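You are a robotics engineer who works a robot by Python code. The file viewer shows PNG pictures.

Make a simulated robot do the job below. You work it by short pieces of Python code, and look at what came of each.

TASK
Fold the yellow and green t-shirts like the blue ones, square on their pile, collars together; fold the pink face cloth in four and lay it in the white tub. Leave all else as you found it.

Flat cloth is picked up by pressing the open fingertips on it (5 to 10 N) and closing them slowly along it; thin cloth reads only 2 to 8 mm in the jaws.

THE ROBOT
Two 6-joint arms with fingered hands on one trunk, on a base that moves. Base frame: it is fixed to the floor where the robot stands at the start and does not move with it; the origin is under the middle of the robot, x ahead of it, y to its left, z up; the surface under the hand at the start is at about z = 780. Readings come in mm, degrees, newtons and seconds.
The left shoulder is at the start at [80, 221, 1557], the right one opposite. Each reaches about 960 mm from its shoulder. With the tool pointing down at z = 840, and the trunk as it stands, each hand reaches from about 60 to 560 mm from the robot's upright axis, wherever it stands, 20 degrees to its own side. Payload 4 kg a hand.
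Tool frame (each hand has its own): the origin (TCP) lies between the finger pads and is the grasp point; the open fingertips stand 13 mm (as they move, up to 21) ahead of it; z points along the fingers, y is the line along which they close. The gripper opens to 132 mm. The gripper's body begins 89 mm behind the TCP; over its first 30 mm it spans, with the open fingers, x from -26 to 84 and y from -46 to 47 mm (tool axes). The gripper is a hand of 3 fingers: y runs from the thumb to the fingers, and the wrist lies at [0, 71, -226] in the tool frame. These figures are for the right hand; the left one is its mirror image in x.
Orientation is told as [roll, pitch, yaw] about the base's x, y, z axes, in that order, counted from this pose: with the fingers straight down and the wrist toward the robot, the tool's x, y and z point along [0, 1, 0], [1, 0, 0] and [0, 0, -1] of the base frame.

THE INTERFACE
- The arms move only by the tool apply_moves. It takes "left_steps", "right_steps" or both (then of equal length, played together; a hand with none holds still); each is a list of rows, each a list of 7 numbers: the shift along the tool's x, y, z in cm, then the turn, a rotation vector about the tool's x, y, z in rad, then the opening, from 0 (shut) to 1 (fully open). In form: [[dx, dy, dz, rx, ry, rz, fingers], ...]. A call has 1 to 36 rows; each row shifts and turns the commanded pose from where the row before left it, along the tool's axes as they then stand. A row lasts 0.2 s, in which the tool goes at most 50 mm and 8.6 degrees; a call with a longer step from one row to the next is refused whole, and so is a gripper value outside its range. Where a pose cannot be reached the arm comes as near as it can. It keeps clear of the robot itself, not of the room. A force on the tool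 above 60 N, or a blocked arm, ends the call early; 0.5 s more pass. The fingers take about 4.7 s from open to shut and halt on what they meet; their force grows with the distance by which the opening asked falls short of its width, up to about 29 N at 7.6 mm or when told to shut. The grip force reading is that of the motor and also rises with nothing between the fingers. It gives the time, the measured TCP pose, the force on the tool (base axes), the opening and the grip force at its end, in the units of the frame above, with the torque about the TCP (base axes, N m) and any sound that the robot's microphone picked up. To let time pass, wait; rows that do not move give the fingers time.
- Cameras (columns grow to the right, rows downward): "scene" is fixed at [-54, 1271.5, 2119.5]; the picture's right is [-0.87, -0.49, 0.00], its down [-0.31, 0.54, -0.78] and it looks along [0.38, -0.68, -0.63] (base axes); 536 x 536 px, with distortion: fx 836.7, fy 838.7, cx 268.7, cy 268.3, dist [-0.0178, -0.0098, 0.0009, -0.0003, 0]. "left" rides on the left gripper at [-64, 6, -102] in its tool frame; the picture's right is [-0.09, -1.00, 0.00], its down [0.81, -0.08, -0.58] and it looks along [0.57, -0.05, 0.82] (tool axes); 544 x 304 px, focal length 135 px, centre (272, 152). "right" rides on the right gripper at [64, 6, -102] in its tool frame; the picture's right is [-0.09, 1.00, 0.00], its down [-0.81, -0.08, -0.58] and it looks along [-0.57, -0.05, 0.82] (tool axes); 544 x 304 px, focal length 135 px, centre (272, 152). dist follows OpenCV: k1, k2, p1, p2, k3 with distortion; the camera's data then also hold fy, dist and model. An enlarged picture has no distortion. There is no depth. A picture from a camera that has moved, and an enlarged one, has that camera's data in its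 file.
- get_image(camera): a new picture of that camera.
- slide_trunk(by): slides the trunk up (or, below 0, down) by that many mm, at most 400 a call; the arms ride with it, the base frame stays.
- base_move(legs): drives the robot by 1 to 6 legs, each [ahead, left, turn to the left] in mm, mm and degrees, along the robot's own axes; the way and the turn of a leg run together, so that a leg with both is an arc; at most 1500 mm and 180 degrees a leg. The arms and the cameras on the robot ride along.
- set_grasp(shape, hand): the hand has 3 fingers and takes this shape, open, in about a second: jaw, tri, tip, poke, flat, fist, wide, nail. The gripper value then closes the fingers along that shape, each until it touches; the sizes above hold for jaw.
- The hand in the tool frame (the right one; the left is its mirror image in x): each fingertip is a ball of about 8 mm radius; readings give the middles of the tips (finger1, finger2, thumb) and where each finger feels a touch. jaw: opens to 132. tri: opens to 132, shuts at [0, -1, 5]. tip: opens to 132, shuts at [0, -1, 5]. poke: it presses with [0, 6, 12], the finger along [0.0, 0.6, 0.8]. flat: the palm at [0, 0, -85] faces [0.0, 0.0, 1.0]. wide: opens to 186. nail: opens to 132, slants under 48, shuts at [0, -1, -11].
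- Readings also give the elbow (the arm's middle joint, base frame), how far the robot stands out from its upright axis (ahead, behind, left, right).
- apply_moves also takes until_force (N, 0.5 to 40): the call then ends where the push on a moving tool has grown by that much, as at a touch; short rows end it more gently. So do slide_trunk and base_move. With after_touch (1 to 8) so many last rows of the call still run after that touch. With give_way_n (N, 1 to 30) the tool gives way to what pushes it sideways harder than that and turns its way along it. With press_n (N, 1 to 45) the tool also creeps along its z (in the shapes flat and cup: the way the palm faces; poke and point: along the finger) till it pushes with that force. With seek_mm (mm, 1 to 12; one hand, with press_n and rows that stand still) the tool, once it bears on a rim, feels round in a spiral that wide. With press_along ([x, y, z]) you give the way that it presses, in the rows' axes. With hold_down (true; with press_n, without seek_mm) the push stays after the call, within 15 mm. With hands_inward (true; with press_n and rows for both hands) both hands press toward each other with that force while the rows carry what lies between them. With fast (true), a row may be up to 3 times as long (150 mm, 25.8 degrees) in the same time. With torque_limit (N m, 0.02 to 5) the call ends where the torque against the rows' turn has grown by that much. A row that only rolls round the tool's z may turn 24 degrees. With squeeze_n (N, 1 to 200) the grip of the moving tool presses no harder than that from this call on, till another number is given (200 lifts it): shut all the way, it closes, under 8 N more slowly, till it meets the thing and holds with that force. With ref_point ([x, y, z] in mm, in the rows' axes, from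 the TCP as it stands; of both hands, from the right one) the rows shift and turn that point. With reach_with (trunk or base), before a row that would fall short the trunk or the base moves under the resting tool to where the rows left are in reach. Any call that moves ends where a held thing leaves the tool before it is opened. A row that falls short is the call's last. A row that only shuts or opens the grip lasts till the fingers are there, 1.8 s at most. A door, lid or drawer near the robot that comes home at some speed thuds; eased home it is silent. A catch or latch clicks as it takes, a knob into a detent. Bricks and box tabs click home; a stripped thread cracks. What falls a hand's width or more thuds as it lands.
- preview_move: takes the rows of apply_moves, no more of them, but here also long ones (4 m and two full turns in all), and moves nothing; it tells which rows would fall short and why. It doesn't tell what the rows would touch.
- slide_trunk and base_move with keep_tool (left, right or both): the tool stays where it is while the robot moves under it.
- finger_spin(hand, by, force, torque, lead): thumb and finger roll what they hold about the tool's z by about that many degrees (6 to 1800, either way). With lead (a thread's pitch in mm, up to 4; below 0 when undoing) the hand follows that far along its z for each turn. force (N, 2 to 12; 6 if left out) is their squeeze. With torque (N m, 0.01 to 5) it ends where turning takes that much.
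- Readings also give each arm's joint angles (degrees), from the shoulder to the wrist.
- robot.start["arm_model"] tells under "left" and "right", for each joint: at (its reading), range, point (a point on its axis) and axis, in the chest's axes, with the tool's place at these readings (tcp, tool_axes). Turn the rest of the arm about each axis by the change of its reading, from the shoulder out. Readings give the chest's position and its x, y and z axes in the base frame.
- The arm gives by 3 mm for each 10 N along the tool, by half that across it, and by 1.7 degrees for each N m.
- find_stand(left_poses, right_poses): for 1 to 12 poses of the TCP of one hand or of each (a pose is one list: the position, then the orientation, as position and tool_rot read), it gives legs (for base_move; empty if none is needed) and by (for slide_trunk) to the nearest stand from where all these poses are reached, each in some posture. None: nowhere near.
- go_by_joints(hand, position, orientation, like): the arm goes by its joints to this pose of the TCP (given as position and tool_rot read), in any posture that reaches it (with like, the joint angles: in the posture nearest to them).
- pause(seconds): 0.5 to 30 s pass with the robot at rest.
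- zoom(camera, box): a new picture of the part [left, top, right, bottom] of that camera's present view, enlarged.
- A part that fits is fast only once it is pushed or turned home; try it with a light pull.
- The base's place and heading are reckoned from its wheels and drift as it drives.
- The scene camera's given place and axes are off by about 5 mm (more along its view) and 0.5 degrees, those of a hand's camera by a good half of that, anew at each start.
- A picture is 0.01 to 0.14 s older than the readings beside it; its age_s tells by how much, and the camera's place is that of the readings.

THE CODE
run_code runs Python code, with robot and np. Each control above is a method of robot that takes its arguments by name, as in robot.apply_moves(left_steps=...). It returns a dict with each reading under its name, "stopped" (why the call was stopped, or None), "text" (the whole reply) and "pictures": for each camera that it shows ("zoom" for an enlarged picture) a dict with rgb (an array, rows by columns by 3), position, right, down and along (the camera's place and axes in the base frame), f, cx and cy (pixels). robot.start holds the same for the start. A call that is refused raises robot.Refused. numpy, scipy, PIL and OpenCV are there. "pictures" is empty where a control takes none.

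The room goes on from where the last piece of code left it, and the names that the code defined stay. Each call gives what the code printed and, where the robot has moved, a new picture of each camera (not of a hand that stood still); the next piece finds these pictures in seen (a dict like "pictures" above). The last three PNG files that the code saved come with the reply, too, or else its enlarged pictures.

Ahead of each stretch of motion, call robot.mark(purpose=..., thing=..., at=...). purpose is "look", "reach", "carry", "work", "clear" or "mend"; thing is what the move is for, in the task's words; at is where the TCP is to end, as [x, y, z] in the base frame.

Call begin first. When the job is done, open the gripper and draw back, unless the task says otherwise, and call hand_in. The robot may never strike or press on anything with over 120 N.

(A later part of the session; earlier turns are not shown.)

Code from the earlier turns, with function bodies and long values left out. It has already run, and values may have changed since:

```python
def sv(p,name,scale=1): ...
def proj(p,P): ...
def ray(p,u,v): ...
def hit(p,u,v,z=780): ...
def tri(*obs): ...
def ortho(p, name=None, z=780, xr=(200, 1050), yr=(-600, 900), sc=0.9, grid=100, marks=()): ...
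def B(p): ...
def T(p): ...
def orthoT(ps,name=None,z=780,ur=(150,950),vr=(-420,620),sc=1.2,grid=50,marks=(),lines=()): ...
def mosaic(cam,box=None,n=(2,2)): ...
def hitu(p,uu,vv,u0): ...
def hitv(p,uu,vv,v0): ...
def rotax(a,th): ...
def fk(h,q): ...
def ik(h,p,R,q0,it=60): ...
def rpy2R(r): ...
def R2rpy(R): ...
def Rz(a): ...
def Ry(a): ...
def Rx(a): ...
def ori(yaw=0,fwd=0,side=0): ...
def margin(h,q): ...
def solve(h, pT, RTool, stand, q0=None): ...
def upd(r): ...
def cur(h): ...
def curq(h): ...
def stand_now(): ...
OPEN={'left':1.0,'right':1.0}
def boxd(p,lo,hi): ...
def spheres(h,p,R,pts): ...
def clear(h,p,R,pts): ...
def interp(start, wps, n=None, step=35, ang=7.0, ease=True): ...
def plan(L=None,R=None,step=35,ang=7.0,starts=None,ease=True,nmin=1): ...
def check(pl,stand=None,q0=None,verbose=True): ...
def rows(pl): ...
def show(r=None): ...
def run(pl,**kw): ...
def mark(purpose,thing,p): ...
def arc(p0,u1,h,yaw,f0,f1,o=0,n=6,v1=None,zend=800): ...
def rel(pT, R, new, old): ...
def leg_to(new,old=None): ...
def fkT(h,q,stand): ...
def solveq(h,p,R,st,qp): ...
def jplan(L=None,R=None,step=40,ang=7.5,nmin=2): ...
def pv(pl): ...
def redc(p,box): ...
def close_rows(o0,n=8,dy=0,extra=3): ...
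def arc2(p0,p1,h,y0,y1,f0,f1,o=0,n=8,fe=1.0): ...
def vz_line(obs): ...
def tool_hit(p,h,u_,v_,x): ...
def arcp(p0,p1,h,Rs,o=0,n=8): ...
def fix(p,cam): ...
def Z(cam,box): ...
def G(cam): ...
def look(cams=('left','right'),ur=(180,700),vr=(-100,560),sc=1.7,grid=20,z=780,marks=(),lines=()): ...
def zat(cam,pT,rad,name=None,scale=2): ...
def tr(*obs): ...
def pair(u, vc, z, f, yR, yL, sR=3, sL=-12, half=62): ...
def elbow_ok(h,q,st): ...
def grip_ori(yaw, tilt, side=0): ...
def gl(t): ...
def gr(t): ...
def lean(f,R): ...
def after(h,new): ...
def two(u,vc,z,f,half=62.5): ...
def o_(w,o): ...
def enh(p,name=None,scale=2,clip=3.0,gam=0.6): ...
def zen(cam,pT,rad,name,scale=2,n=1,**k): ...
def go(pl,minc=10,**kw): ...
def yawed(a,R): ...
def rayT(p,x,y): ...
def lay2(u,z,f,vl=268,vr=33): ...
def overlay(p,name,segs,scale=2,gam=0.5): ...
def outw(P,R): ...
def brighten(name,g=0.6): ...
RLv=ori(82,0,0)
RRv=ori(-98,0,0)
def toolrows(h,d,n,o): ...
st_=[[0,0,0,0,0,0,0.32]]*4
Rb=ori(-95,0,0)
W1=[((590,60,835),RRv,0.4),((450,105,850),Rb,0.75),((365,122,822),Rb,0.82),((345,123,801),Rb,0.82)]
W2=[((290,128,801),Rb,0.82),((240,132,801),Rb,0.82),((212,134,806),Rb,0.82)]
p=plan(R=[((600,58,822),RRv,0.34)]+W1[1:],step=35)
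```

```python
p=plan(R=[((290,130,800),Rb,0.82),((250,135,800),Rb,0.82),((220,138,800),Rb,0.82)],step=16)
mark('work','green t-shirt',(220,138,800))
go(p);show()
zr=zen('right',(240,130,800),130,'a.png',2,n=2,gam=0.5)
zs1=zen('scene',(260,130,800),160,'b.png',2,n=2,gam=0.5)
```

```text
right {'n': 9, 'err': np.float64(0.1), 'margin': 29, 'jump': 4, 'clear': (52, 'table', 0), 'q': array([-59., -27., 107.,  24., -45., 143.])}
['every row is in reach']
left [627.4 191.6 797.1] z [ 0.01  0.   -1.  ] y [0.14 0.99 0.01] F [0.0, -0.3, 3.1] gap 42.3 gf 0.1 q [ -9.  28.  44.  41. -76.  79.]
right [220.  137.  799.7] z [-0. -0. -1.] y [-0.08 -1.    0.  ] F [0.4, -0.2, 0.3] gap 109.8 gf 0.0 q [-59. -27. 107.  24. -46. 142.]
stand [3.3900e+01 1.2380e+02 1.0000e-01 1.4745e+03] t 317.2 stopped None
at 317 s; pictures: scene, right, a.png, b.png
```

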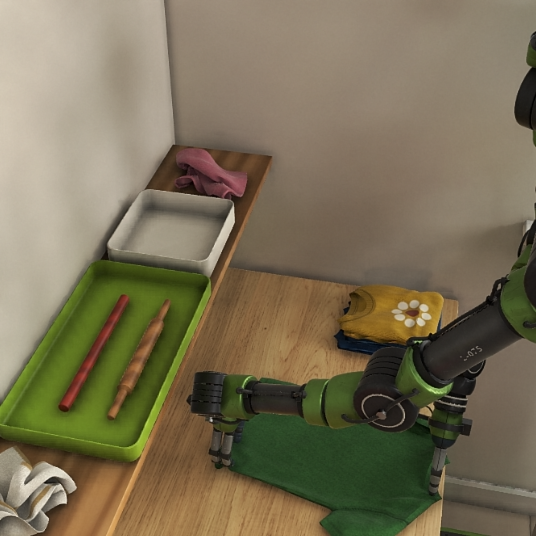

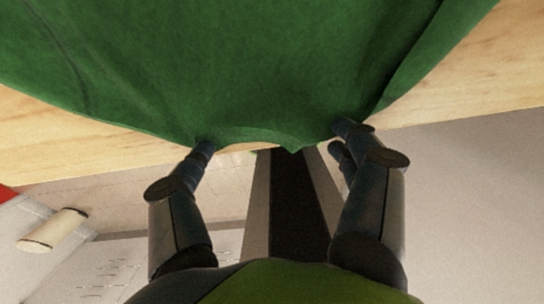

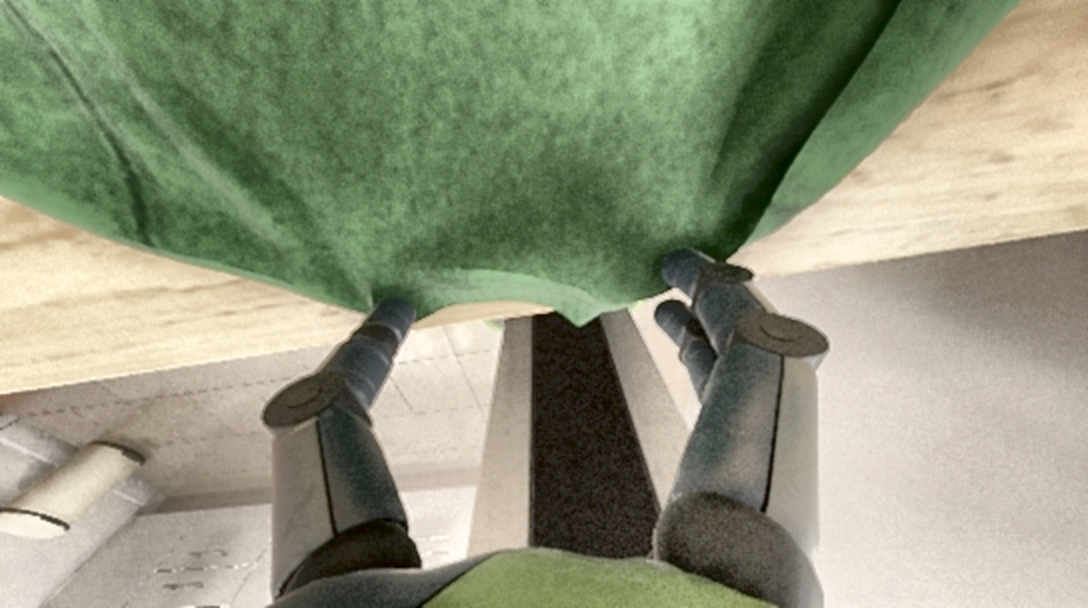

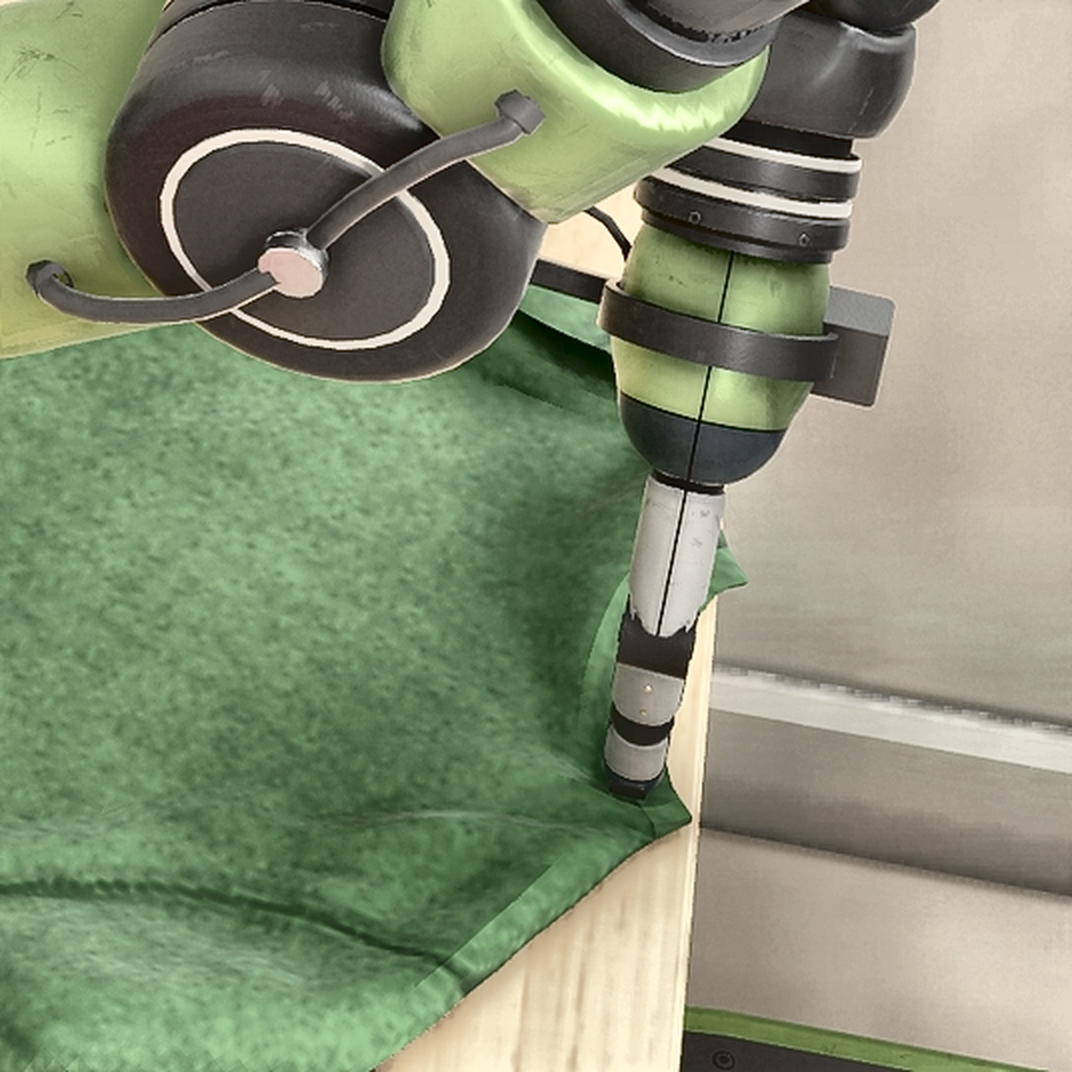

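```python
p=plan(R=[((222,135,825),Rb,0.8),((280,60,870),Rb,0.55),((350,-5,880),ori(-95,5,8),0.38)],step=35)
mark('reach','green t-shirt',(340,-5,800))
go(p);show()
o=look(('right',),ur=(180,700),vr=(-120,380),sc=2.0,grid=20,z=788);brighten('a.png')
zr=zen('right',(340,10,795),100,'b.png',2,n=4,gam=0.5)
zs1=zen('scene',(330,20,800),120,'c.png',2,n=2,gam=0.5)
```

```text
right {'n': 8, 'err': np.float64(0.1), 'margin': 26, 'jump': 12, 'clear': (52, 'table', 0), 'q': array([  2., -26., 118.,  48., -86.,  90.])}
['every row is in reach']
STOP stopped in row 3 (right hand): the held thing left the tool; the commanded pose is now the measured one
left [627.5 191.7 797.3] z [ 0.  0. -1.] y [0.14 0.99 0.01] F [0.0, 0.0, 2.7] gap 41.7 gf 0.0 q [ -9.  28.  44.  41. -76.  79.]
right [241.6 107.7 852. ] z [ 0.  0. -1.] y [-0.08 -1.   -0.  ] F [-0.2, -0.4, 1.2] gap 85.8 gf 0.1 q [-48. -31. 118.  28. -56. 134.]
stand [3.3900e+01 1.2380e+02 1.0000e-01 1.4745e+03] t 318.4 stopped stopped in row 3 (right hand): the held thing left the tool; the commanded pose is now the measured one
Traceback (most recent call last):
  File "code156", line 3, in <module>
    go(p);show()
    ~~^^^
  File "code86", line 8, in go
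    if r['stopped'] and 'as much as was asked' not in r['stopped']: show();raise Exception('stopped: '+r['stopped'])
                                                                           ^^^^^^^^^^^^^^^^^^^^^^^^^^^^^^^^^^^^^^^^^
Exception: stopped: stopped in row 3 (right hand): the held thing left the tool; the commanded pose is now the measured one
at 318 s; pictures: scene, right
```

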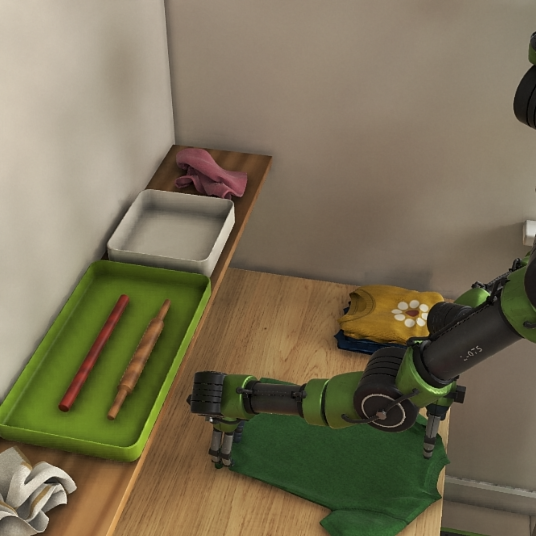

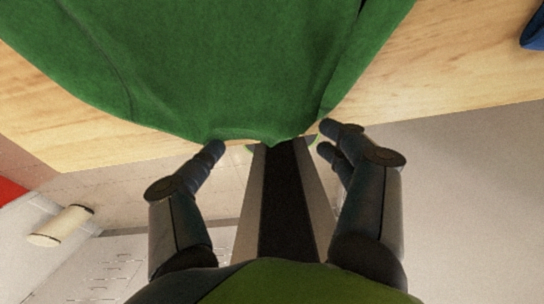

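```python
OPEN['right']=0.65
p=plan(R=[((350,-5,880),ori(-95,5,8),0.38)],step=35)
go(p);show()
o=look(('right',),ur=(180,700),vr=(-120,380),sc=2.0,grid=20,z=788);brighten('a.png')
zr=zen('right',(340,10,795),100,'b.png',2,n=4,gam=0.5)
zs1=zen('scene',(330,20,800),120,'c.png',2,n=2,gam=0.5)
```

```text
right {'n': 6, 'err': np.float64(0.1), 'margin': 28, 'jump': 11, 'clear': (104, 'table', 0), 'q': array([  2., -26., 118.,  48., -86.,  90.])}
['every row is in reach']
left [627.3 191.3 797.3] z [ 0.01  0.   -1.  ] y [0.14 0.99 0.  ] F [0.4, 0.0, 1.3] gap 42.6 gf 0.2 q [ -9.  28.  44.  41. -76.  79.]
right [349.9  -4.7 880.1] z [ 0.09  0.14 -0.99] y [-0.08 -0.99 -0.15] F [-0.8, 0.0, -0.2] gap 48.9 gf 0.0 q [  3. -27. 118.  48. -86.  90.]
stand [3.3900e+01 1.2380e+02 1.0000e-01 1.4745e+03] t 320.2 stopped None
at 320 s; pictures: scene, right, a.png, b.png, c.png
```

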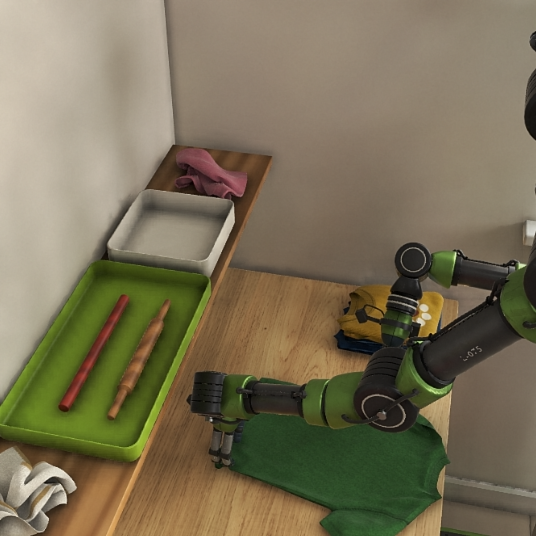

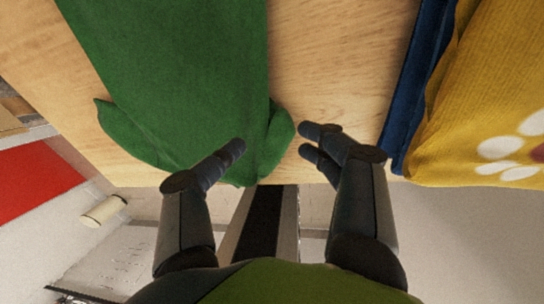

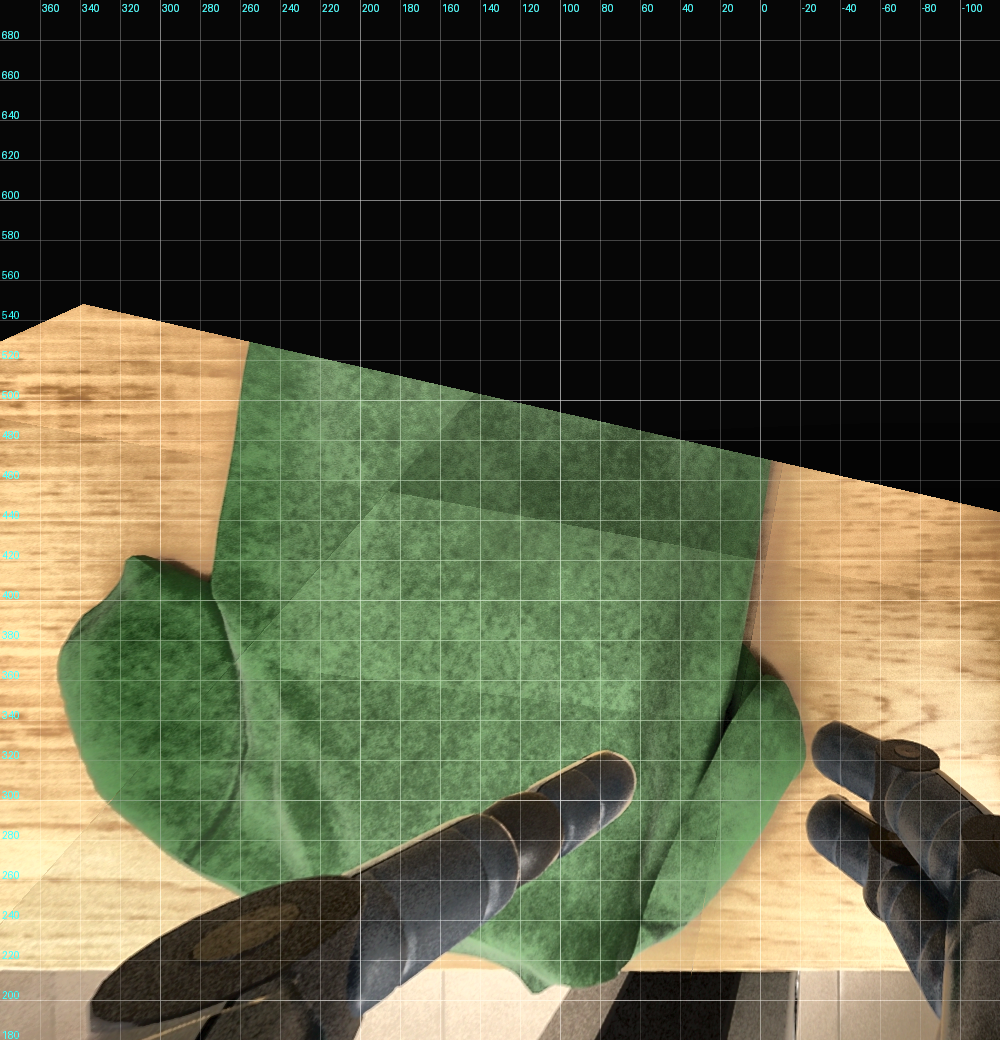

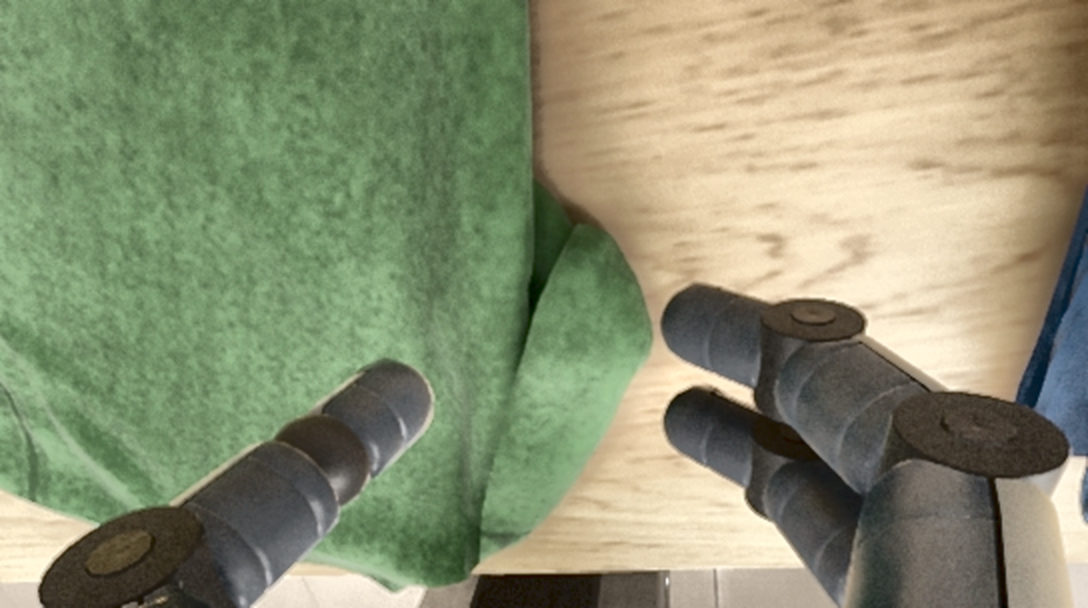

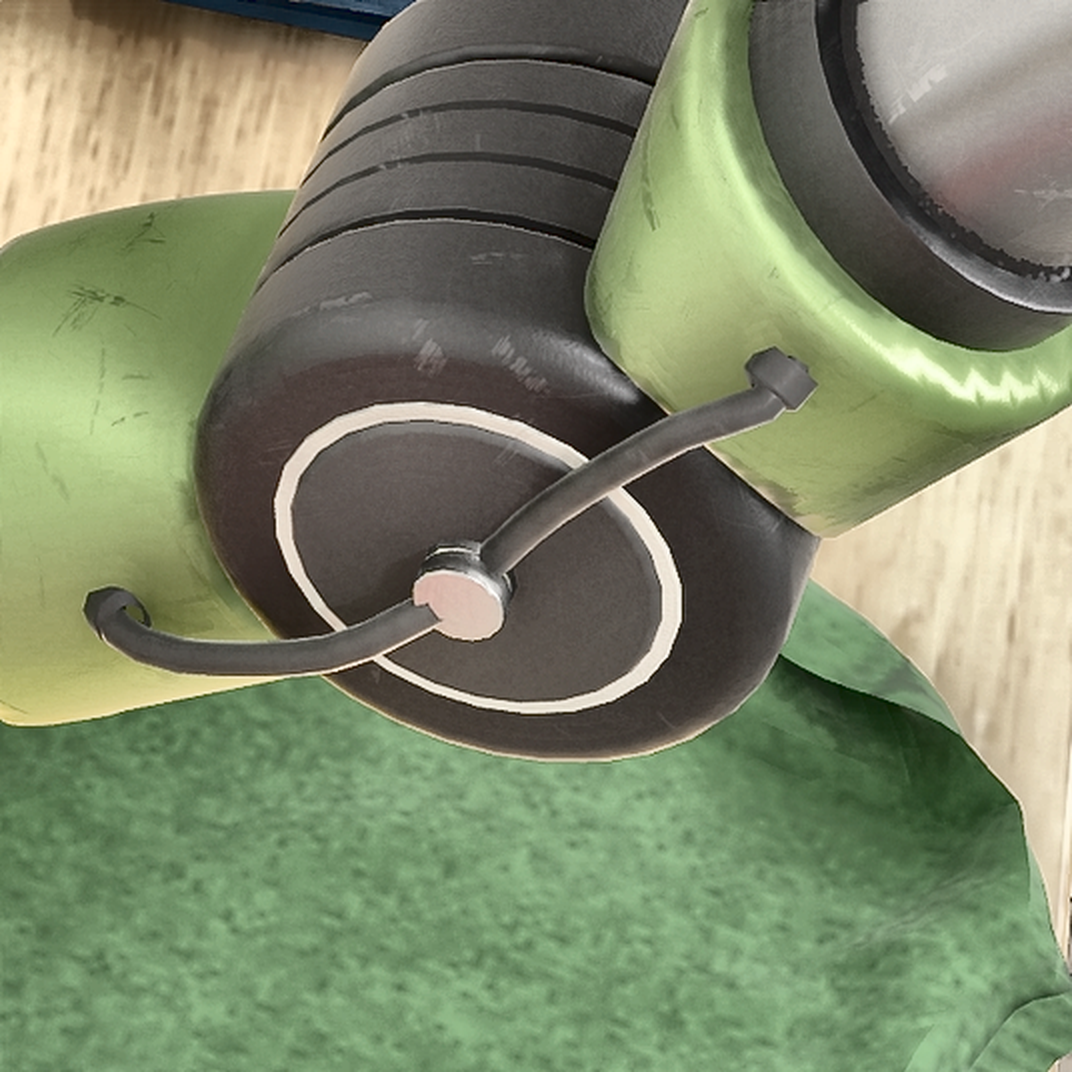

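```python
Rs=ori(-112,0,0)
p=plan(R=[((340,-8,840),ori(-105,2,3),0.26),((334,-9,815),Rs,0.24),((333,-9,802),Rs,0.24)],L=[((615,196,830),RLv,0.32),((500,280,870),ori(85,6,-4),0.32),((420,335,880),ori(90,8,-6),0.32)],step=35)
mark('reach','green t-shirt',(333,-9,797))
go(p);show()
zr=zen('right',(335,0,795),70,'b.png',2,n=3,gam=0.5)
```

```text
left {'n': 10, 'err': np.float64(0.1), 'margin': 15, 'jump': 10, 'clear': (8, 'shelf', 2), 'q': array([  17.,  -14.,  109.,   47., -100.,   77.])}
right {'n': 10, 'err': np.float64(0.2), 'margin': 29, 'jump': 7, 'clear': (54, 'table', 10), 'q': array([ -7., -27., 107.,  39., -64., 106.])}
arm-arm 248
Traceback (most recent call last):
  File "code158", line 4, in <module>
    go(p);show()
    ~~^^^
  File "code86", line 5, in go
    if rs[h]['clear'][0]<minc and rs[h]['clear'][2]>0: raise Exception(f'too close {h} {rs[h]["clear"]}')
                                                       ^^^^^^^^^^^^^^^^^^^^^^^^^^^^^^^^^^^^^^^^^^^^^^^^^^
Exception: too close left (8, 'shelf', 2)
at 320 s; pictures: none, as the robot has not moved
```

```python
p=plan(R=[((340,-8,840),ori(-105,2,3),0.26),((335,-9,820),Rs,0.24),((334,-9,810),Rs,0.24),((333,-9,802),Rs,0.24)],L=[((620,194,812),ori(82,3,0),0.32),((570,230,832),ori(84,8,-2),0.32),((490,290,865),ori(86,8,-4),0.32),((420,335,880),ori(90,8,-6),0.32)],step=35)
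go(p);show()
zr=zen('right',(335,0,795),70,'b.png',2,n=3,gam=0.5)
```

```text
left {'n': 10, 'err': np.float64(0.1), 'margin': 15, 'jump': 13, 'clear': (25, 'shelf', 2), 'q': array([  17.,  -14.,  109.,   47., -100.,   77.])}
right {'n': 10, 'err': np.float64(0.0), 'margin': 29, 'jump': 7, 'clear': (54, 'table', 10), 'q': array([ -7., -27., 107.,  39., -64., 106.])}
arm-arm 240
['every row is in reach']
left [419.8 335.4 880.9] z [ 0.14 -0.11 -0.98] y [ 0.    0.99 -0.11] F [0.4, -0.2, 1.1] gap 41.7 gf 0.0 q [  17.  -15.  110.   47. -100.   77.]
right [332.7  -9.1 802.3] z [ 0. -0. -1.] y [-0.38 -0.93  0.  ] F [0.6, -0.6, 0.4] gap 31.2 gf 0.1 q [ -6. -28. 108.  39. -64. 106.]
stand [3.3900e+01 1.2380e+02 1.0000e-01 1.4745e+03] t 322.7 stopped None
at 323 s; pictures: scene, right, left, b.png
```

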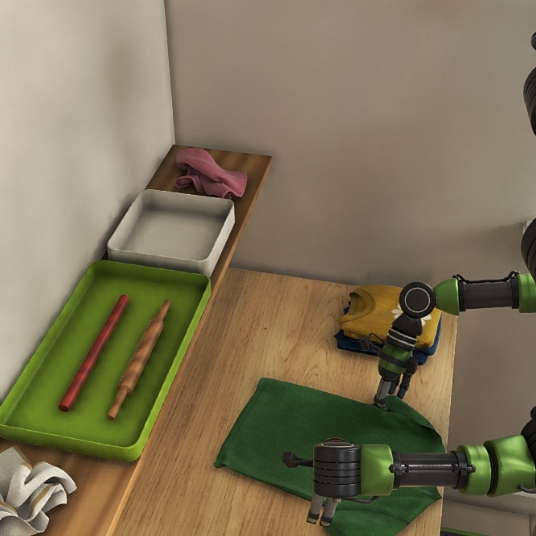

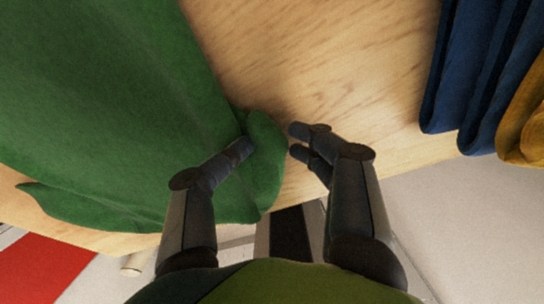

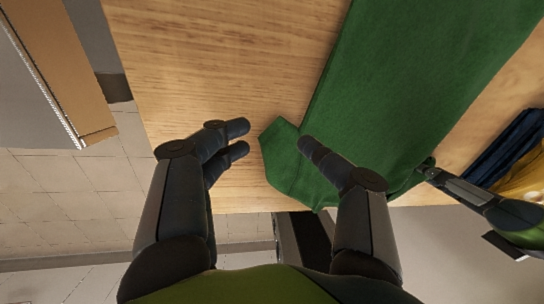

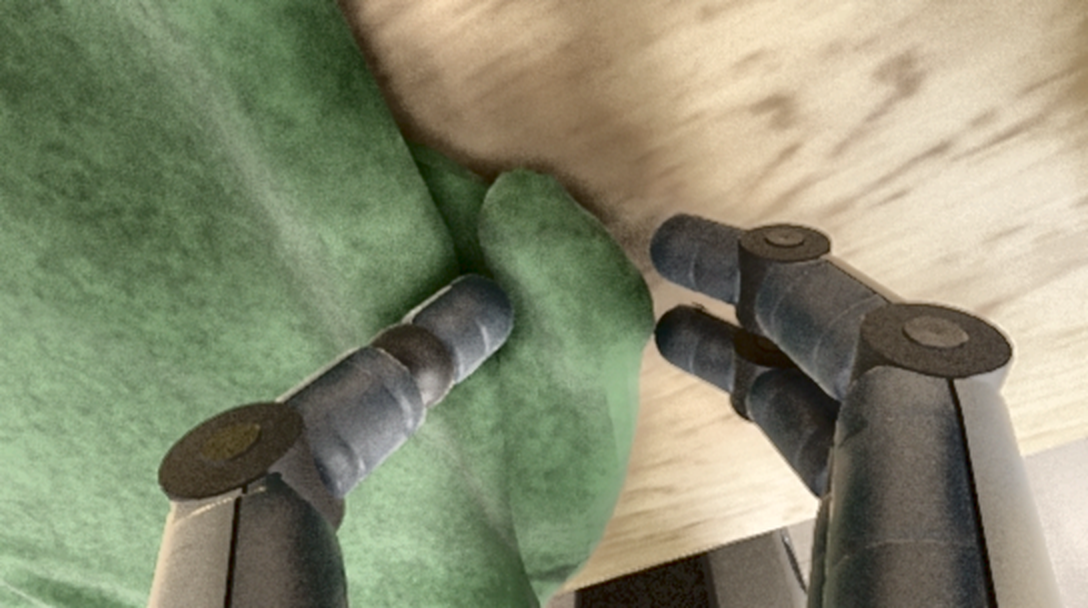

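```python
r=upd(robot.apply_moves(right_steps=[[0,0,0,0,0,0,0.24]]*3+close_rows(0.24,7,6),press_n=6));OPEN['right']=0;show()
assert r['right_finger_gap']>2
mark('work','green t-shirt',(305,-78,850))
p=plan(R=[((328,-30,818),ori(-110,0,5),0),((305,-78,850),ori(-100,0,18),0)],step=20)
go(p);show()
zr=zen('right',(340,-10,800),130,'b.png',2,n=3,gam=0.5)
zs1=zen('scene',(370,-10,800),160,'c.png',2,n=2,gam=0.5)
```

```text
left [419.6 335.6 880.9] z [ 0.14 -0.11 -0.98] y [ 0.    0.99 -0.11] F [0.5, -0.3, 1.1] gap 41.7 gf 0.1 q [  17.  -15.  110.   47. -100.   77.]
right [330.9 -14.5 793.5] z [ 0. -0. -1.] y [-0.38 -0.93  0.  ] F [-0.1, 1.9, 6.2] gap 8.1 gf 28.5 q [ -5. -28. 106.  40. -64. 104.]
stand [3.3900e+01 1.2380e+02 1.0000e-01 1.4745e+03] t 328.2 stopped None
right {'n': 6, 'err': np.float64(0.0), 'margin': 7, 'jump': 10, 'clear': (35, 'pile', 6), 'q': array([  33.,  -25.,  108.,   53., -108.,   74.])}
["right hand would fall short: row 4, 5, 6 (row 4: the arm would meet the robot's body; short by 18.0 mm and 5.0 degrees; the last pose is in reach with the trunk moved by 50.0 mm; with reach_with the robot looks for a place from which the rows are in reach)"]
Traceback (most recent call last):
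  File "code160", line 5, in <module>
    go(p);show()
    ~~^^^
  File "code86", line 6, in go
    if not pv(pl): raise Exception('falls short')
                   ^^^^^^^^^^^^^^^^^^^^^^^^^^^^^^
Exception: falls short
at 328 s; pictures: scene, right
```

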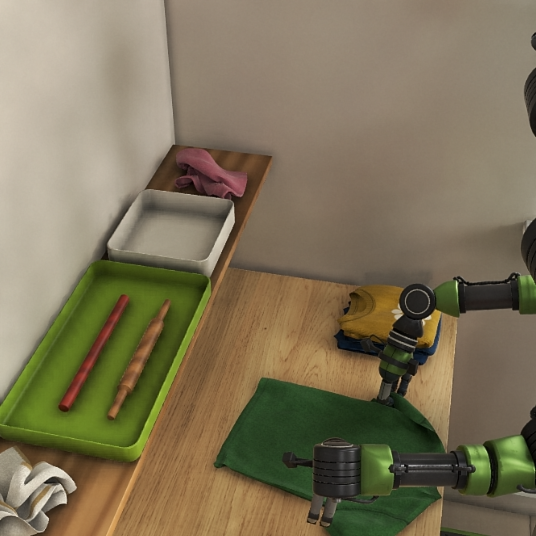

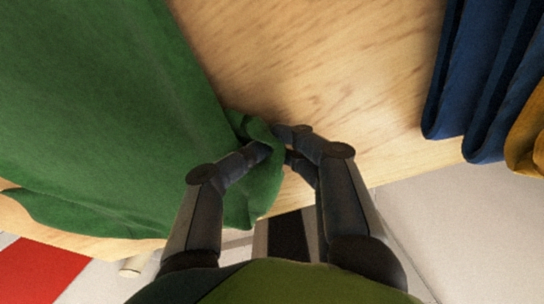

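```python
ok=None
for yw,f,sd,P in [(-118,-8,0,(310,-78,848)),(-118,-10,-6,(310,-78,848)),(-115,-12,-10,(312,-78,845)),(-110,-15,-15,(315,-75,845))]:
    p=plan(R=[((328,-30,816),ori(-113,f*.3,sd*.3),0),(P,ori(yw,f,sd),0)],step=20)
    rs=check(p)
    if pv(p): ok=p;print(yw,f,sd);break
go(ok);show()
zr=zen('right',(340,-10,800),130,'b.png',2,n=3,gam=0.5)
zs1=zen('scene',(370,-10,800),160,'c.png',2,n=2,gam=0.5)
```

```text
right {'n': 6, 'err': np.float64(0.0), 'margin': 30, 'jump': 5, 'clear': (45, 'table', 0), 'q': array([ 13., -28., 116.,  37., -85., 106.])}
['every row is in reach']
-118 -8 0
right {'n': 6, 'err': np.float64(0.0), 'margin': 30, 'jump': 5, 'clear': (45, 'table', 0), 'q': array([ 13., -28., 116.,  37., -85., 106.])}
['every row is in reach']
left [419.9 335.5 880.8] z [ 0.14 -0.11 -0.98] y [ 0.    0.99 -0.11] F [0.5, -0.5, 1.1] gap 41.7 gf 0.0 q [  17.  -15.  110.   47. -100.   77.]
right [309.4 -78.4 846.1] z [-0.14  0.   -0.99] y [-0.46 -0.88  0.06] F [-0.8, -0.2, -0.4] gap 7.8 gf 28.7 q [ 13. -28. 116.  37. -85. 105.]
stand [3.3900e+01 1.2380e+02 1.0000e-01 1.4745e+03] t 330.1 stopped None
at 331 s; pictures: scene, right, b.png, c.png
```

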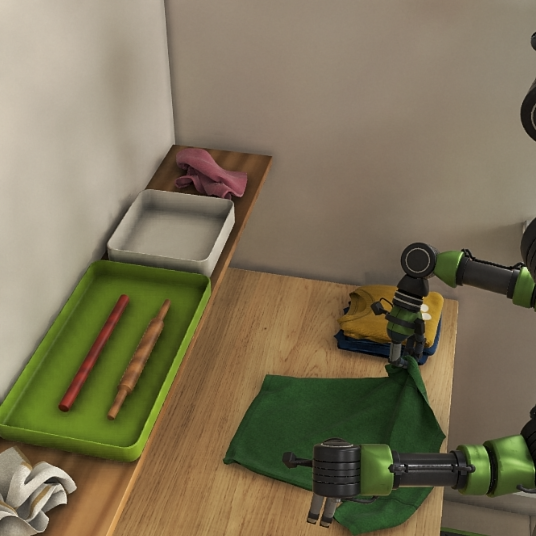

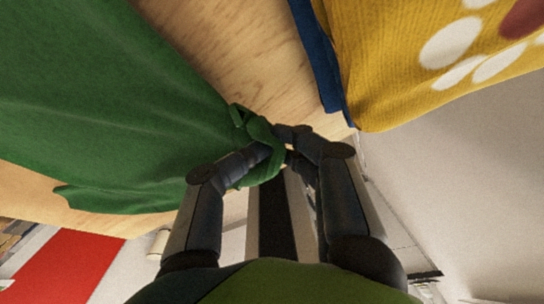

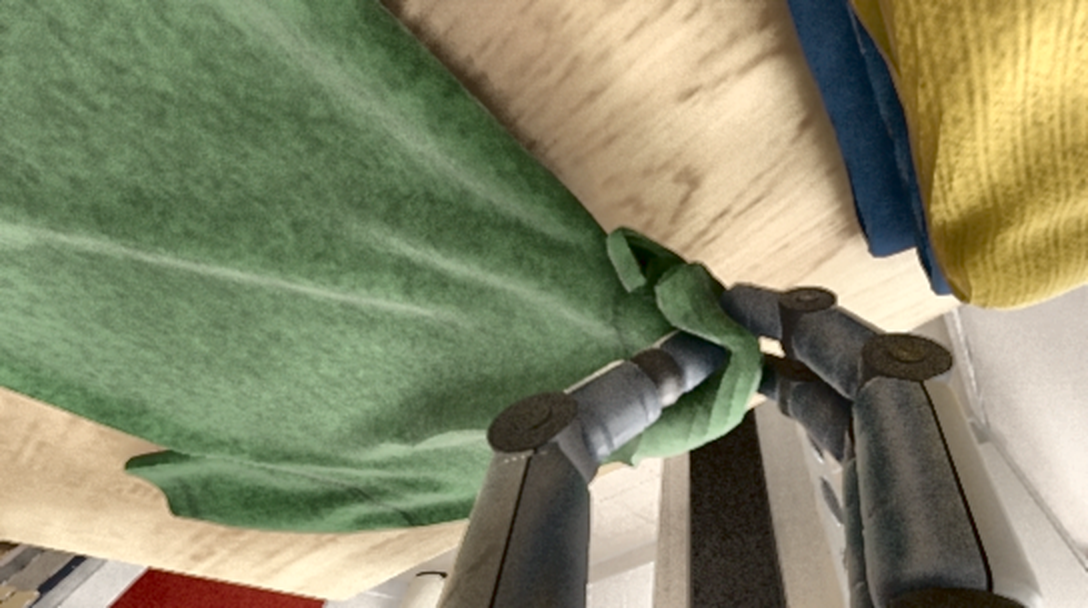

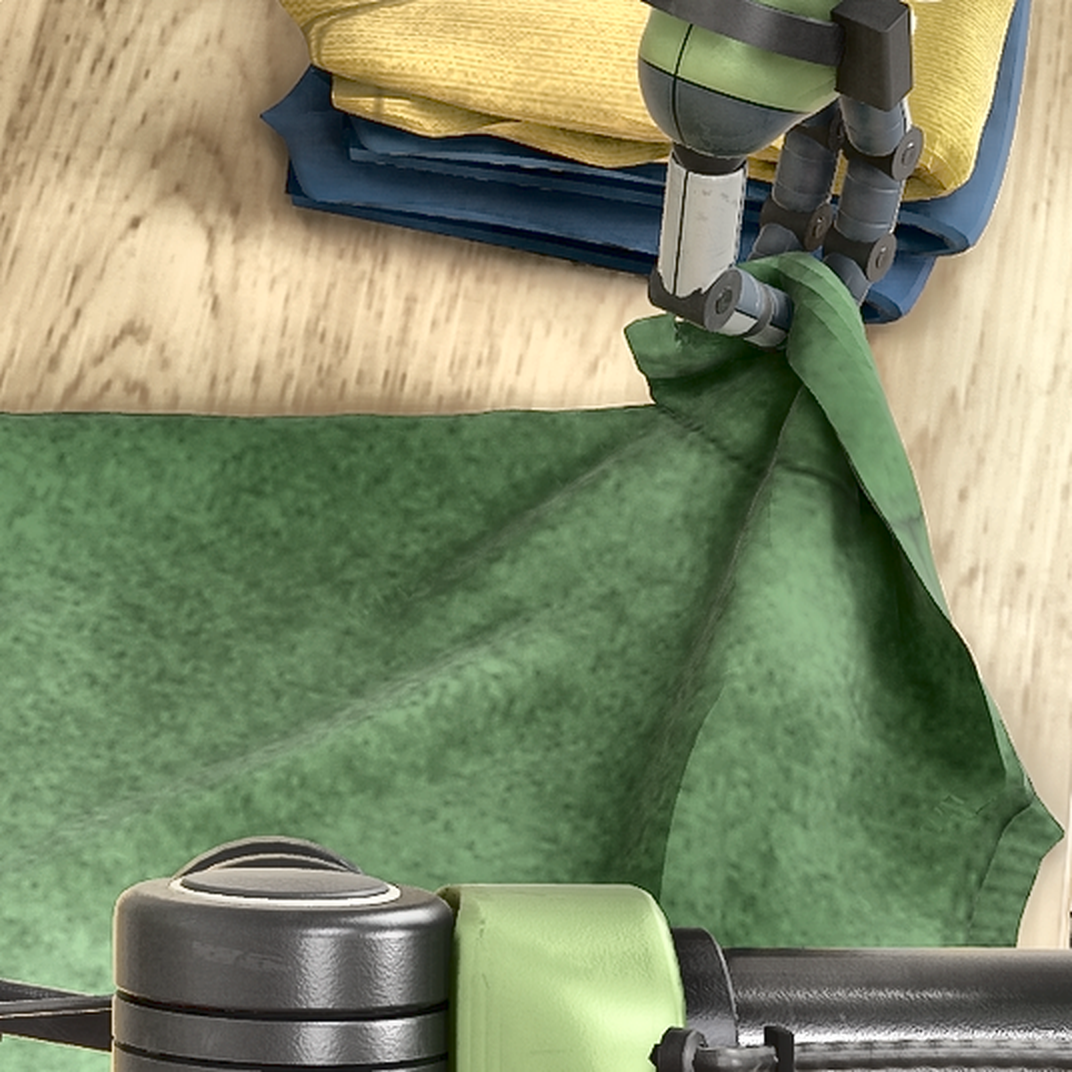

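```python
o=look(('scene','left'),ur=(180,700),vr=(-120,380),sc=2.0,grid=20,z=788);brighten('a.png');brighten('b.png')
zr=zen('right',(345,-45,820),50,'c.png',2,n=3,gam=0.5)
```

```text
at 332 s; pictures: a.png, b.png, c.png
```

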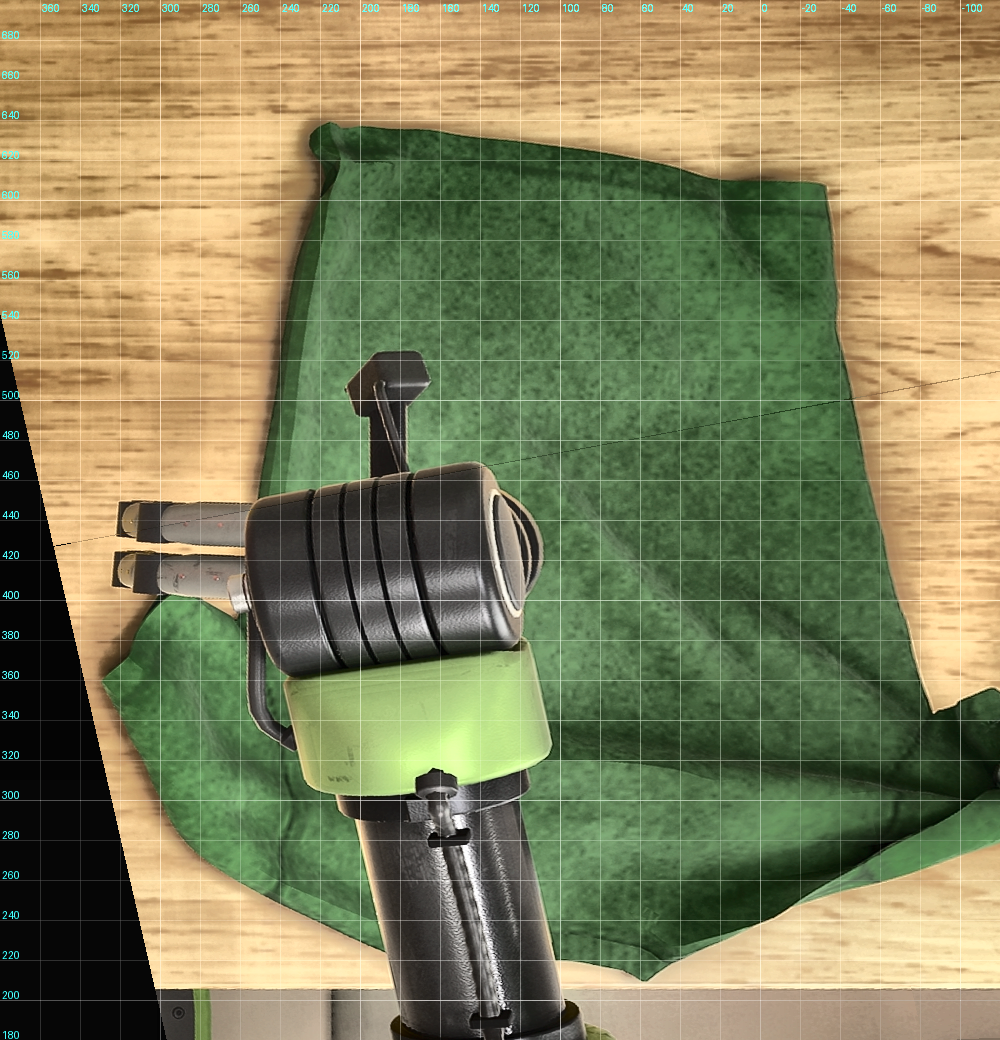

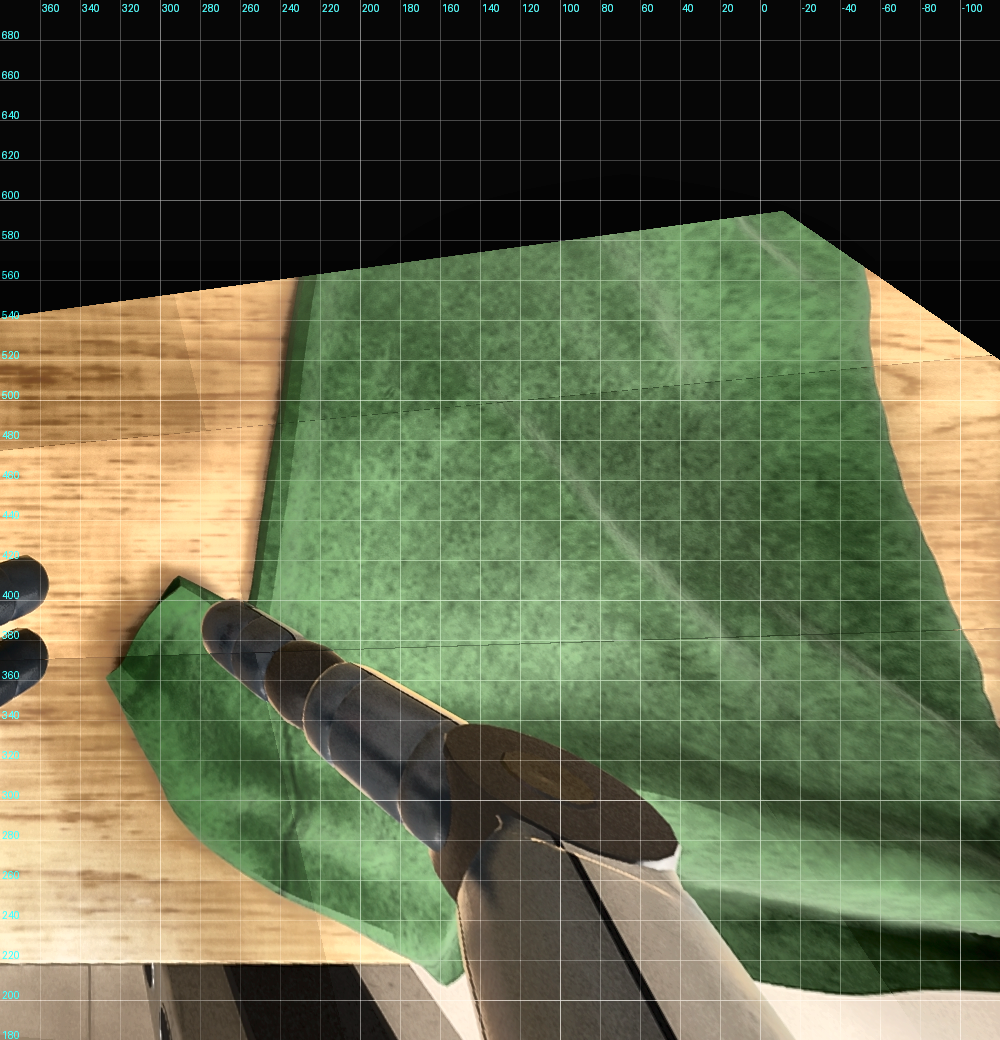

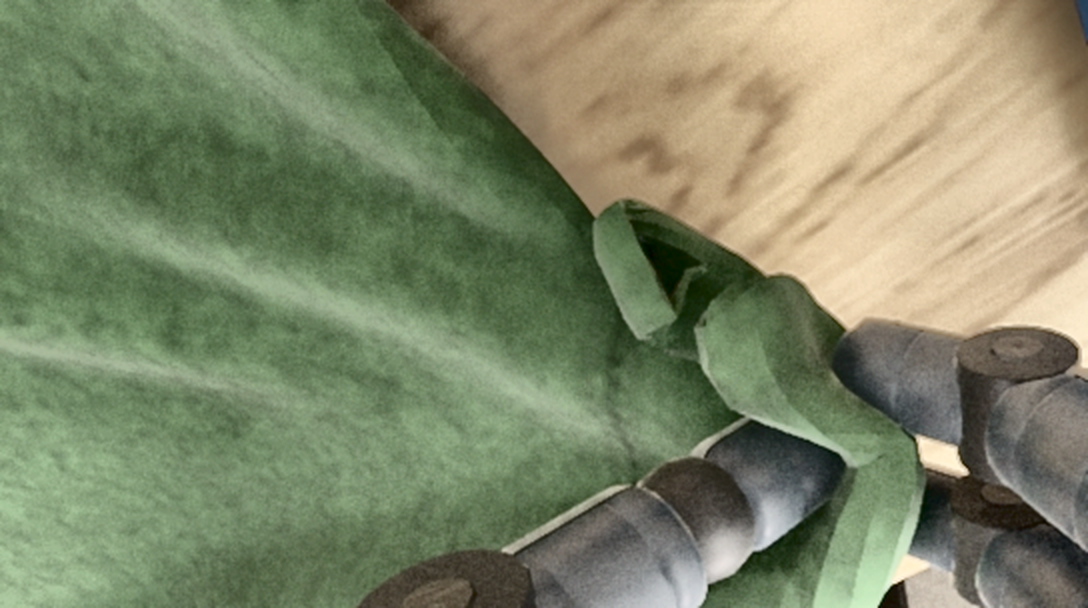

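```python
R0_,RR0=cur('right')
pa=plan(L=[((490,150,890),ori(86,6,-4),0.32),((535,-22,845),ori(84,0,-6),0.3)],R=[(R0_,RR0,0)],step=38)
rs=check(pa)
Lg=(np.array([530,-25,797.]),ori(84,0,-4),0)
for sdl,sdr,fr in [(-40,-35,0),(-35,-25,10),(-35,-25,20)]:
    Lw=[((530,-48,835),ori(84,0,0),0),((530,-25,872),ori(84,0,sdl*0.4),0),((534,15,858),ori(84,0,sdl*0.8),0),((537,38,812),ori(84,0,sdl),0)]
    Rw=[((315,-55,872),ori(-110,-5,0),0),((325,-5,892),ori(-95,fr*.4,sdr*.4),0),((333,50,870),ori(-78,fr*.8,sdr*.8),0),((336,85,818),ori(-68,fr,sdr),0)]
    p=plan(L=Lw,R=Rw,starts={'left':Lg,'right':(R0_,RR0,0)},step=25)
    check(p,q0={'left':rs['left']['q'],'right':curq('right')})
```

```text
left {'n': 12, 'err': np.float64(0.0), 'margin': 15, 'jump': 9, 'clear': (72, 'shelf', 12), 'q': array([-33.,  22.,  61.,  45., -66., 104.])}
right {'n': 12, 'err': np.float64(0.0), 'margin': 30, 'jump': 0, 'clear': (47, 'pile', 0), 'q': array([ 13., -28., 115.,  37., -85., 105.])}
arm-arm 123
left {'n': 12, 'err': np.float64(0.1), 'margin': 39, 'jump': 9, 'clear': (49, 'table', 0), 'q': array([-14.,  19.,  42.,  86., -76.,  59.])}
right {'n': 12, 'err': np.float64(0.2), 'margin': 19, 'jump': 9, 'clear': (47, 'pile', 0), 'q': array([-46.,  -3.,  89.,  12., -94., 119.])}
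arm-arm 11
left {'n': 12, 'err': np.float64(0.1), 'margin': 41, 'jump': 8, 'clear': (49, 'table', 0), 'q': array([-16.,  18.,  48.,  80., -74.,  66.])}
right {'n': 12, 'err': np.float64(0.2), 'margin': 23, 'jump': 8, 'clear': (47, 'pile', 0), 'q': array([-46., -12., 100.,  13., -84., 112.])}
arm-arm 52
left {'n': 12, 'err': np.float64(0.1), 'margin': 41, 'jump': 8, 'clear': (49, 'table', 0), 'q': array([-16.,  18.,  48.,  80., -74.,  66.])}
right {'n': 12, 'err': np.float64(0.2), 'margin': 22, 'jump': 8, 'clear': (47, 'pile', 0), 'q': array([-52., -16., 102.,   6., -76., 112.])}
arm-arm 68
at 332 s; pictures: none, as the robot has not moved
```

```python
p=plan(L=[((490,150,890),ori(86,6,-4),0.32),((540,-30,848),ori(84,0,-2),0.3)],step=38)
mark('reach','green t-shirt',(530,-25,797))
go(p);show()
zl=zen('left',(545,-25,795),90,'a.png',2,n=4,gam=0.5)
zs1=zen('scene',(520,-25,800),130,'c.png',2,n=2,gam=0.5)
zl2=zen('left',(605,-5,795),35,'b.png',2,n=6,gam=0.4)
```

```text
left {'n': 12, 'err': np.float64(0.0), 'margin': 15, 'jump': 10, 'clear': (65, 'shelf', 12), 'q': array([-34.,  25.,  58.,  40., -66., 107.])}
['every row is in reach']
left [541.1 -30.4 846.6] z [ 0.   -0.03 -1.  ] y [ 0.1   0.99 -0.03] F [0.4, 0.2, 0.9] gap 39.9 gf 0.0 q [-35.  24.  59.  40. -66. 108.]
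right [309.7 -79.  845.8] z [-0.14  0.   -0.99] y [-0.46 -0.88  0.06] F [-0.7, -0.4, -0.1] gap 7.8 gf 29.5 q [ 13. -28. 116.  37. -85. 105.]
stand [3.3900e+01 1.2380e+02 1.0000e-01 1.4745e+03] t 335.0 stopped None
at 335 s; pictures: scene, left, a.png, c.png, b.png
```

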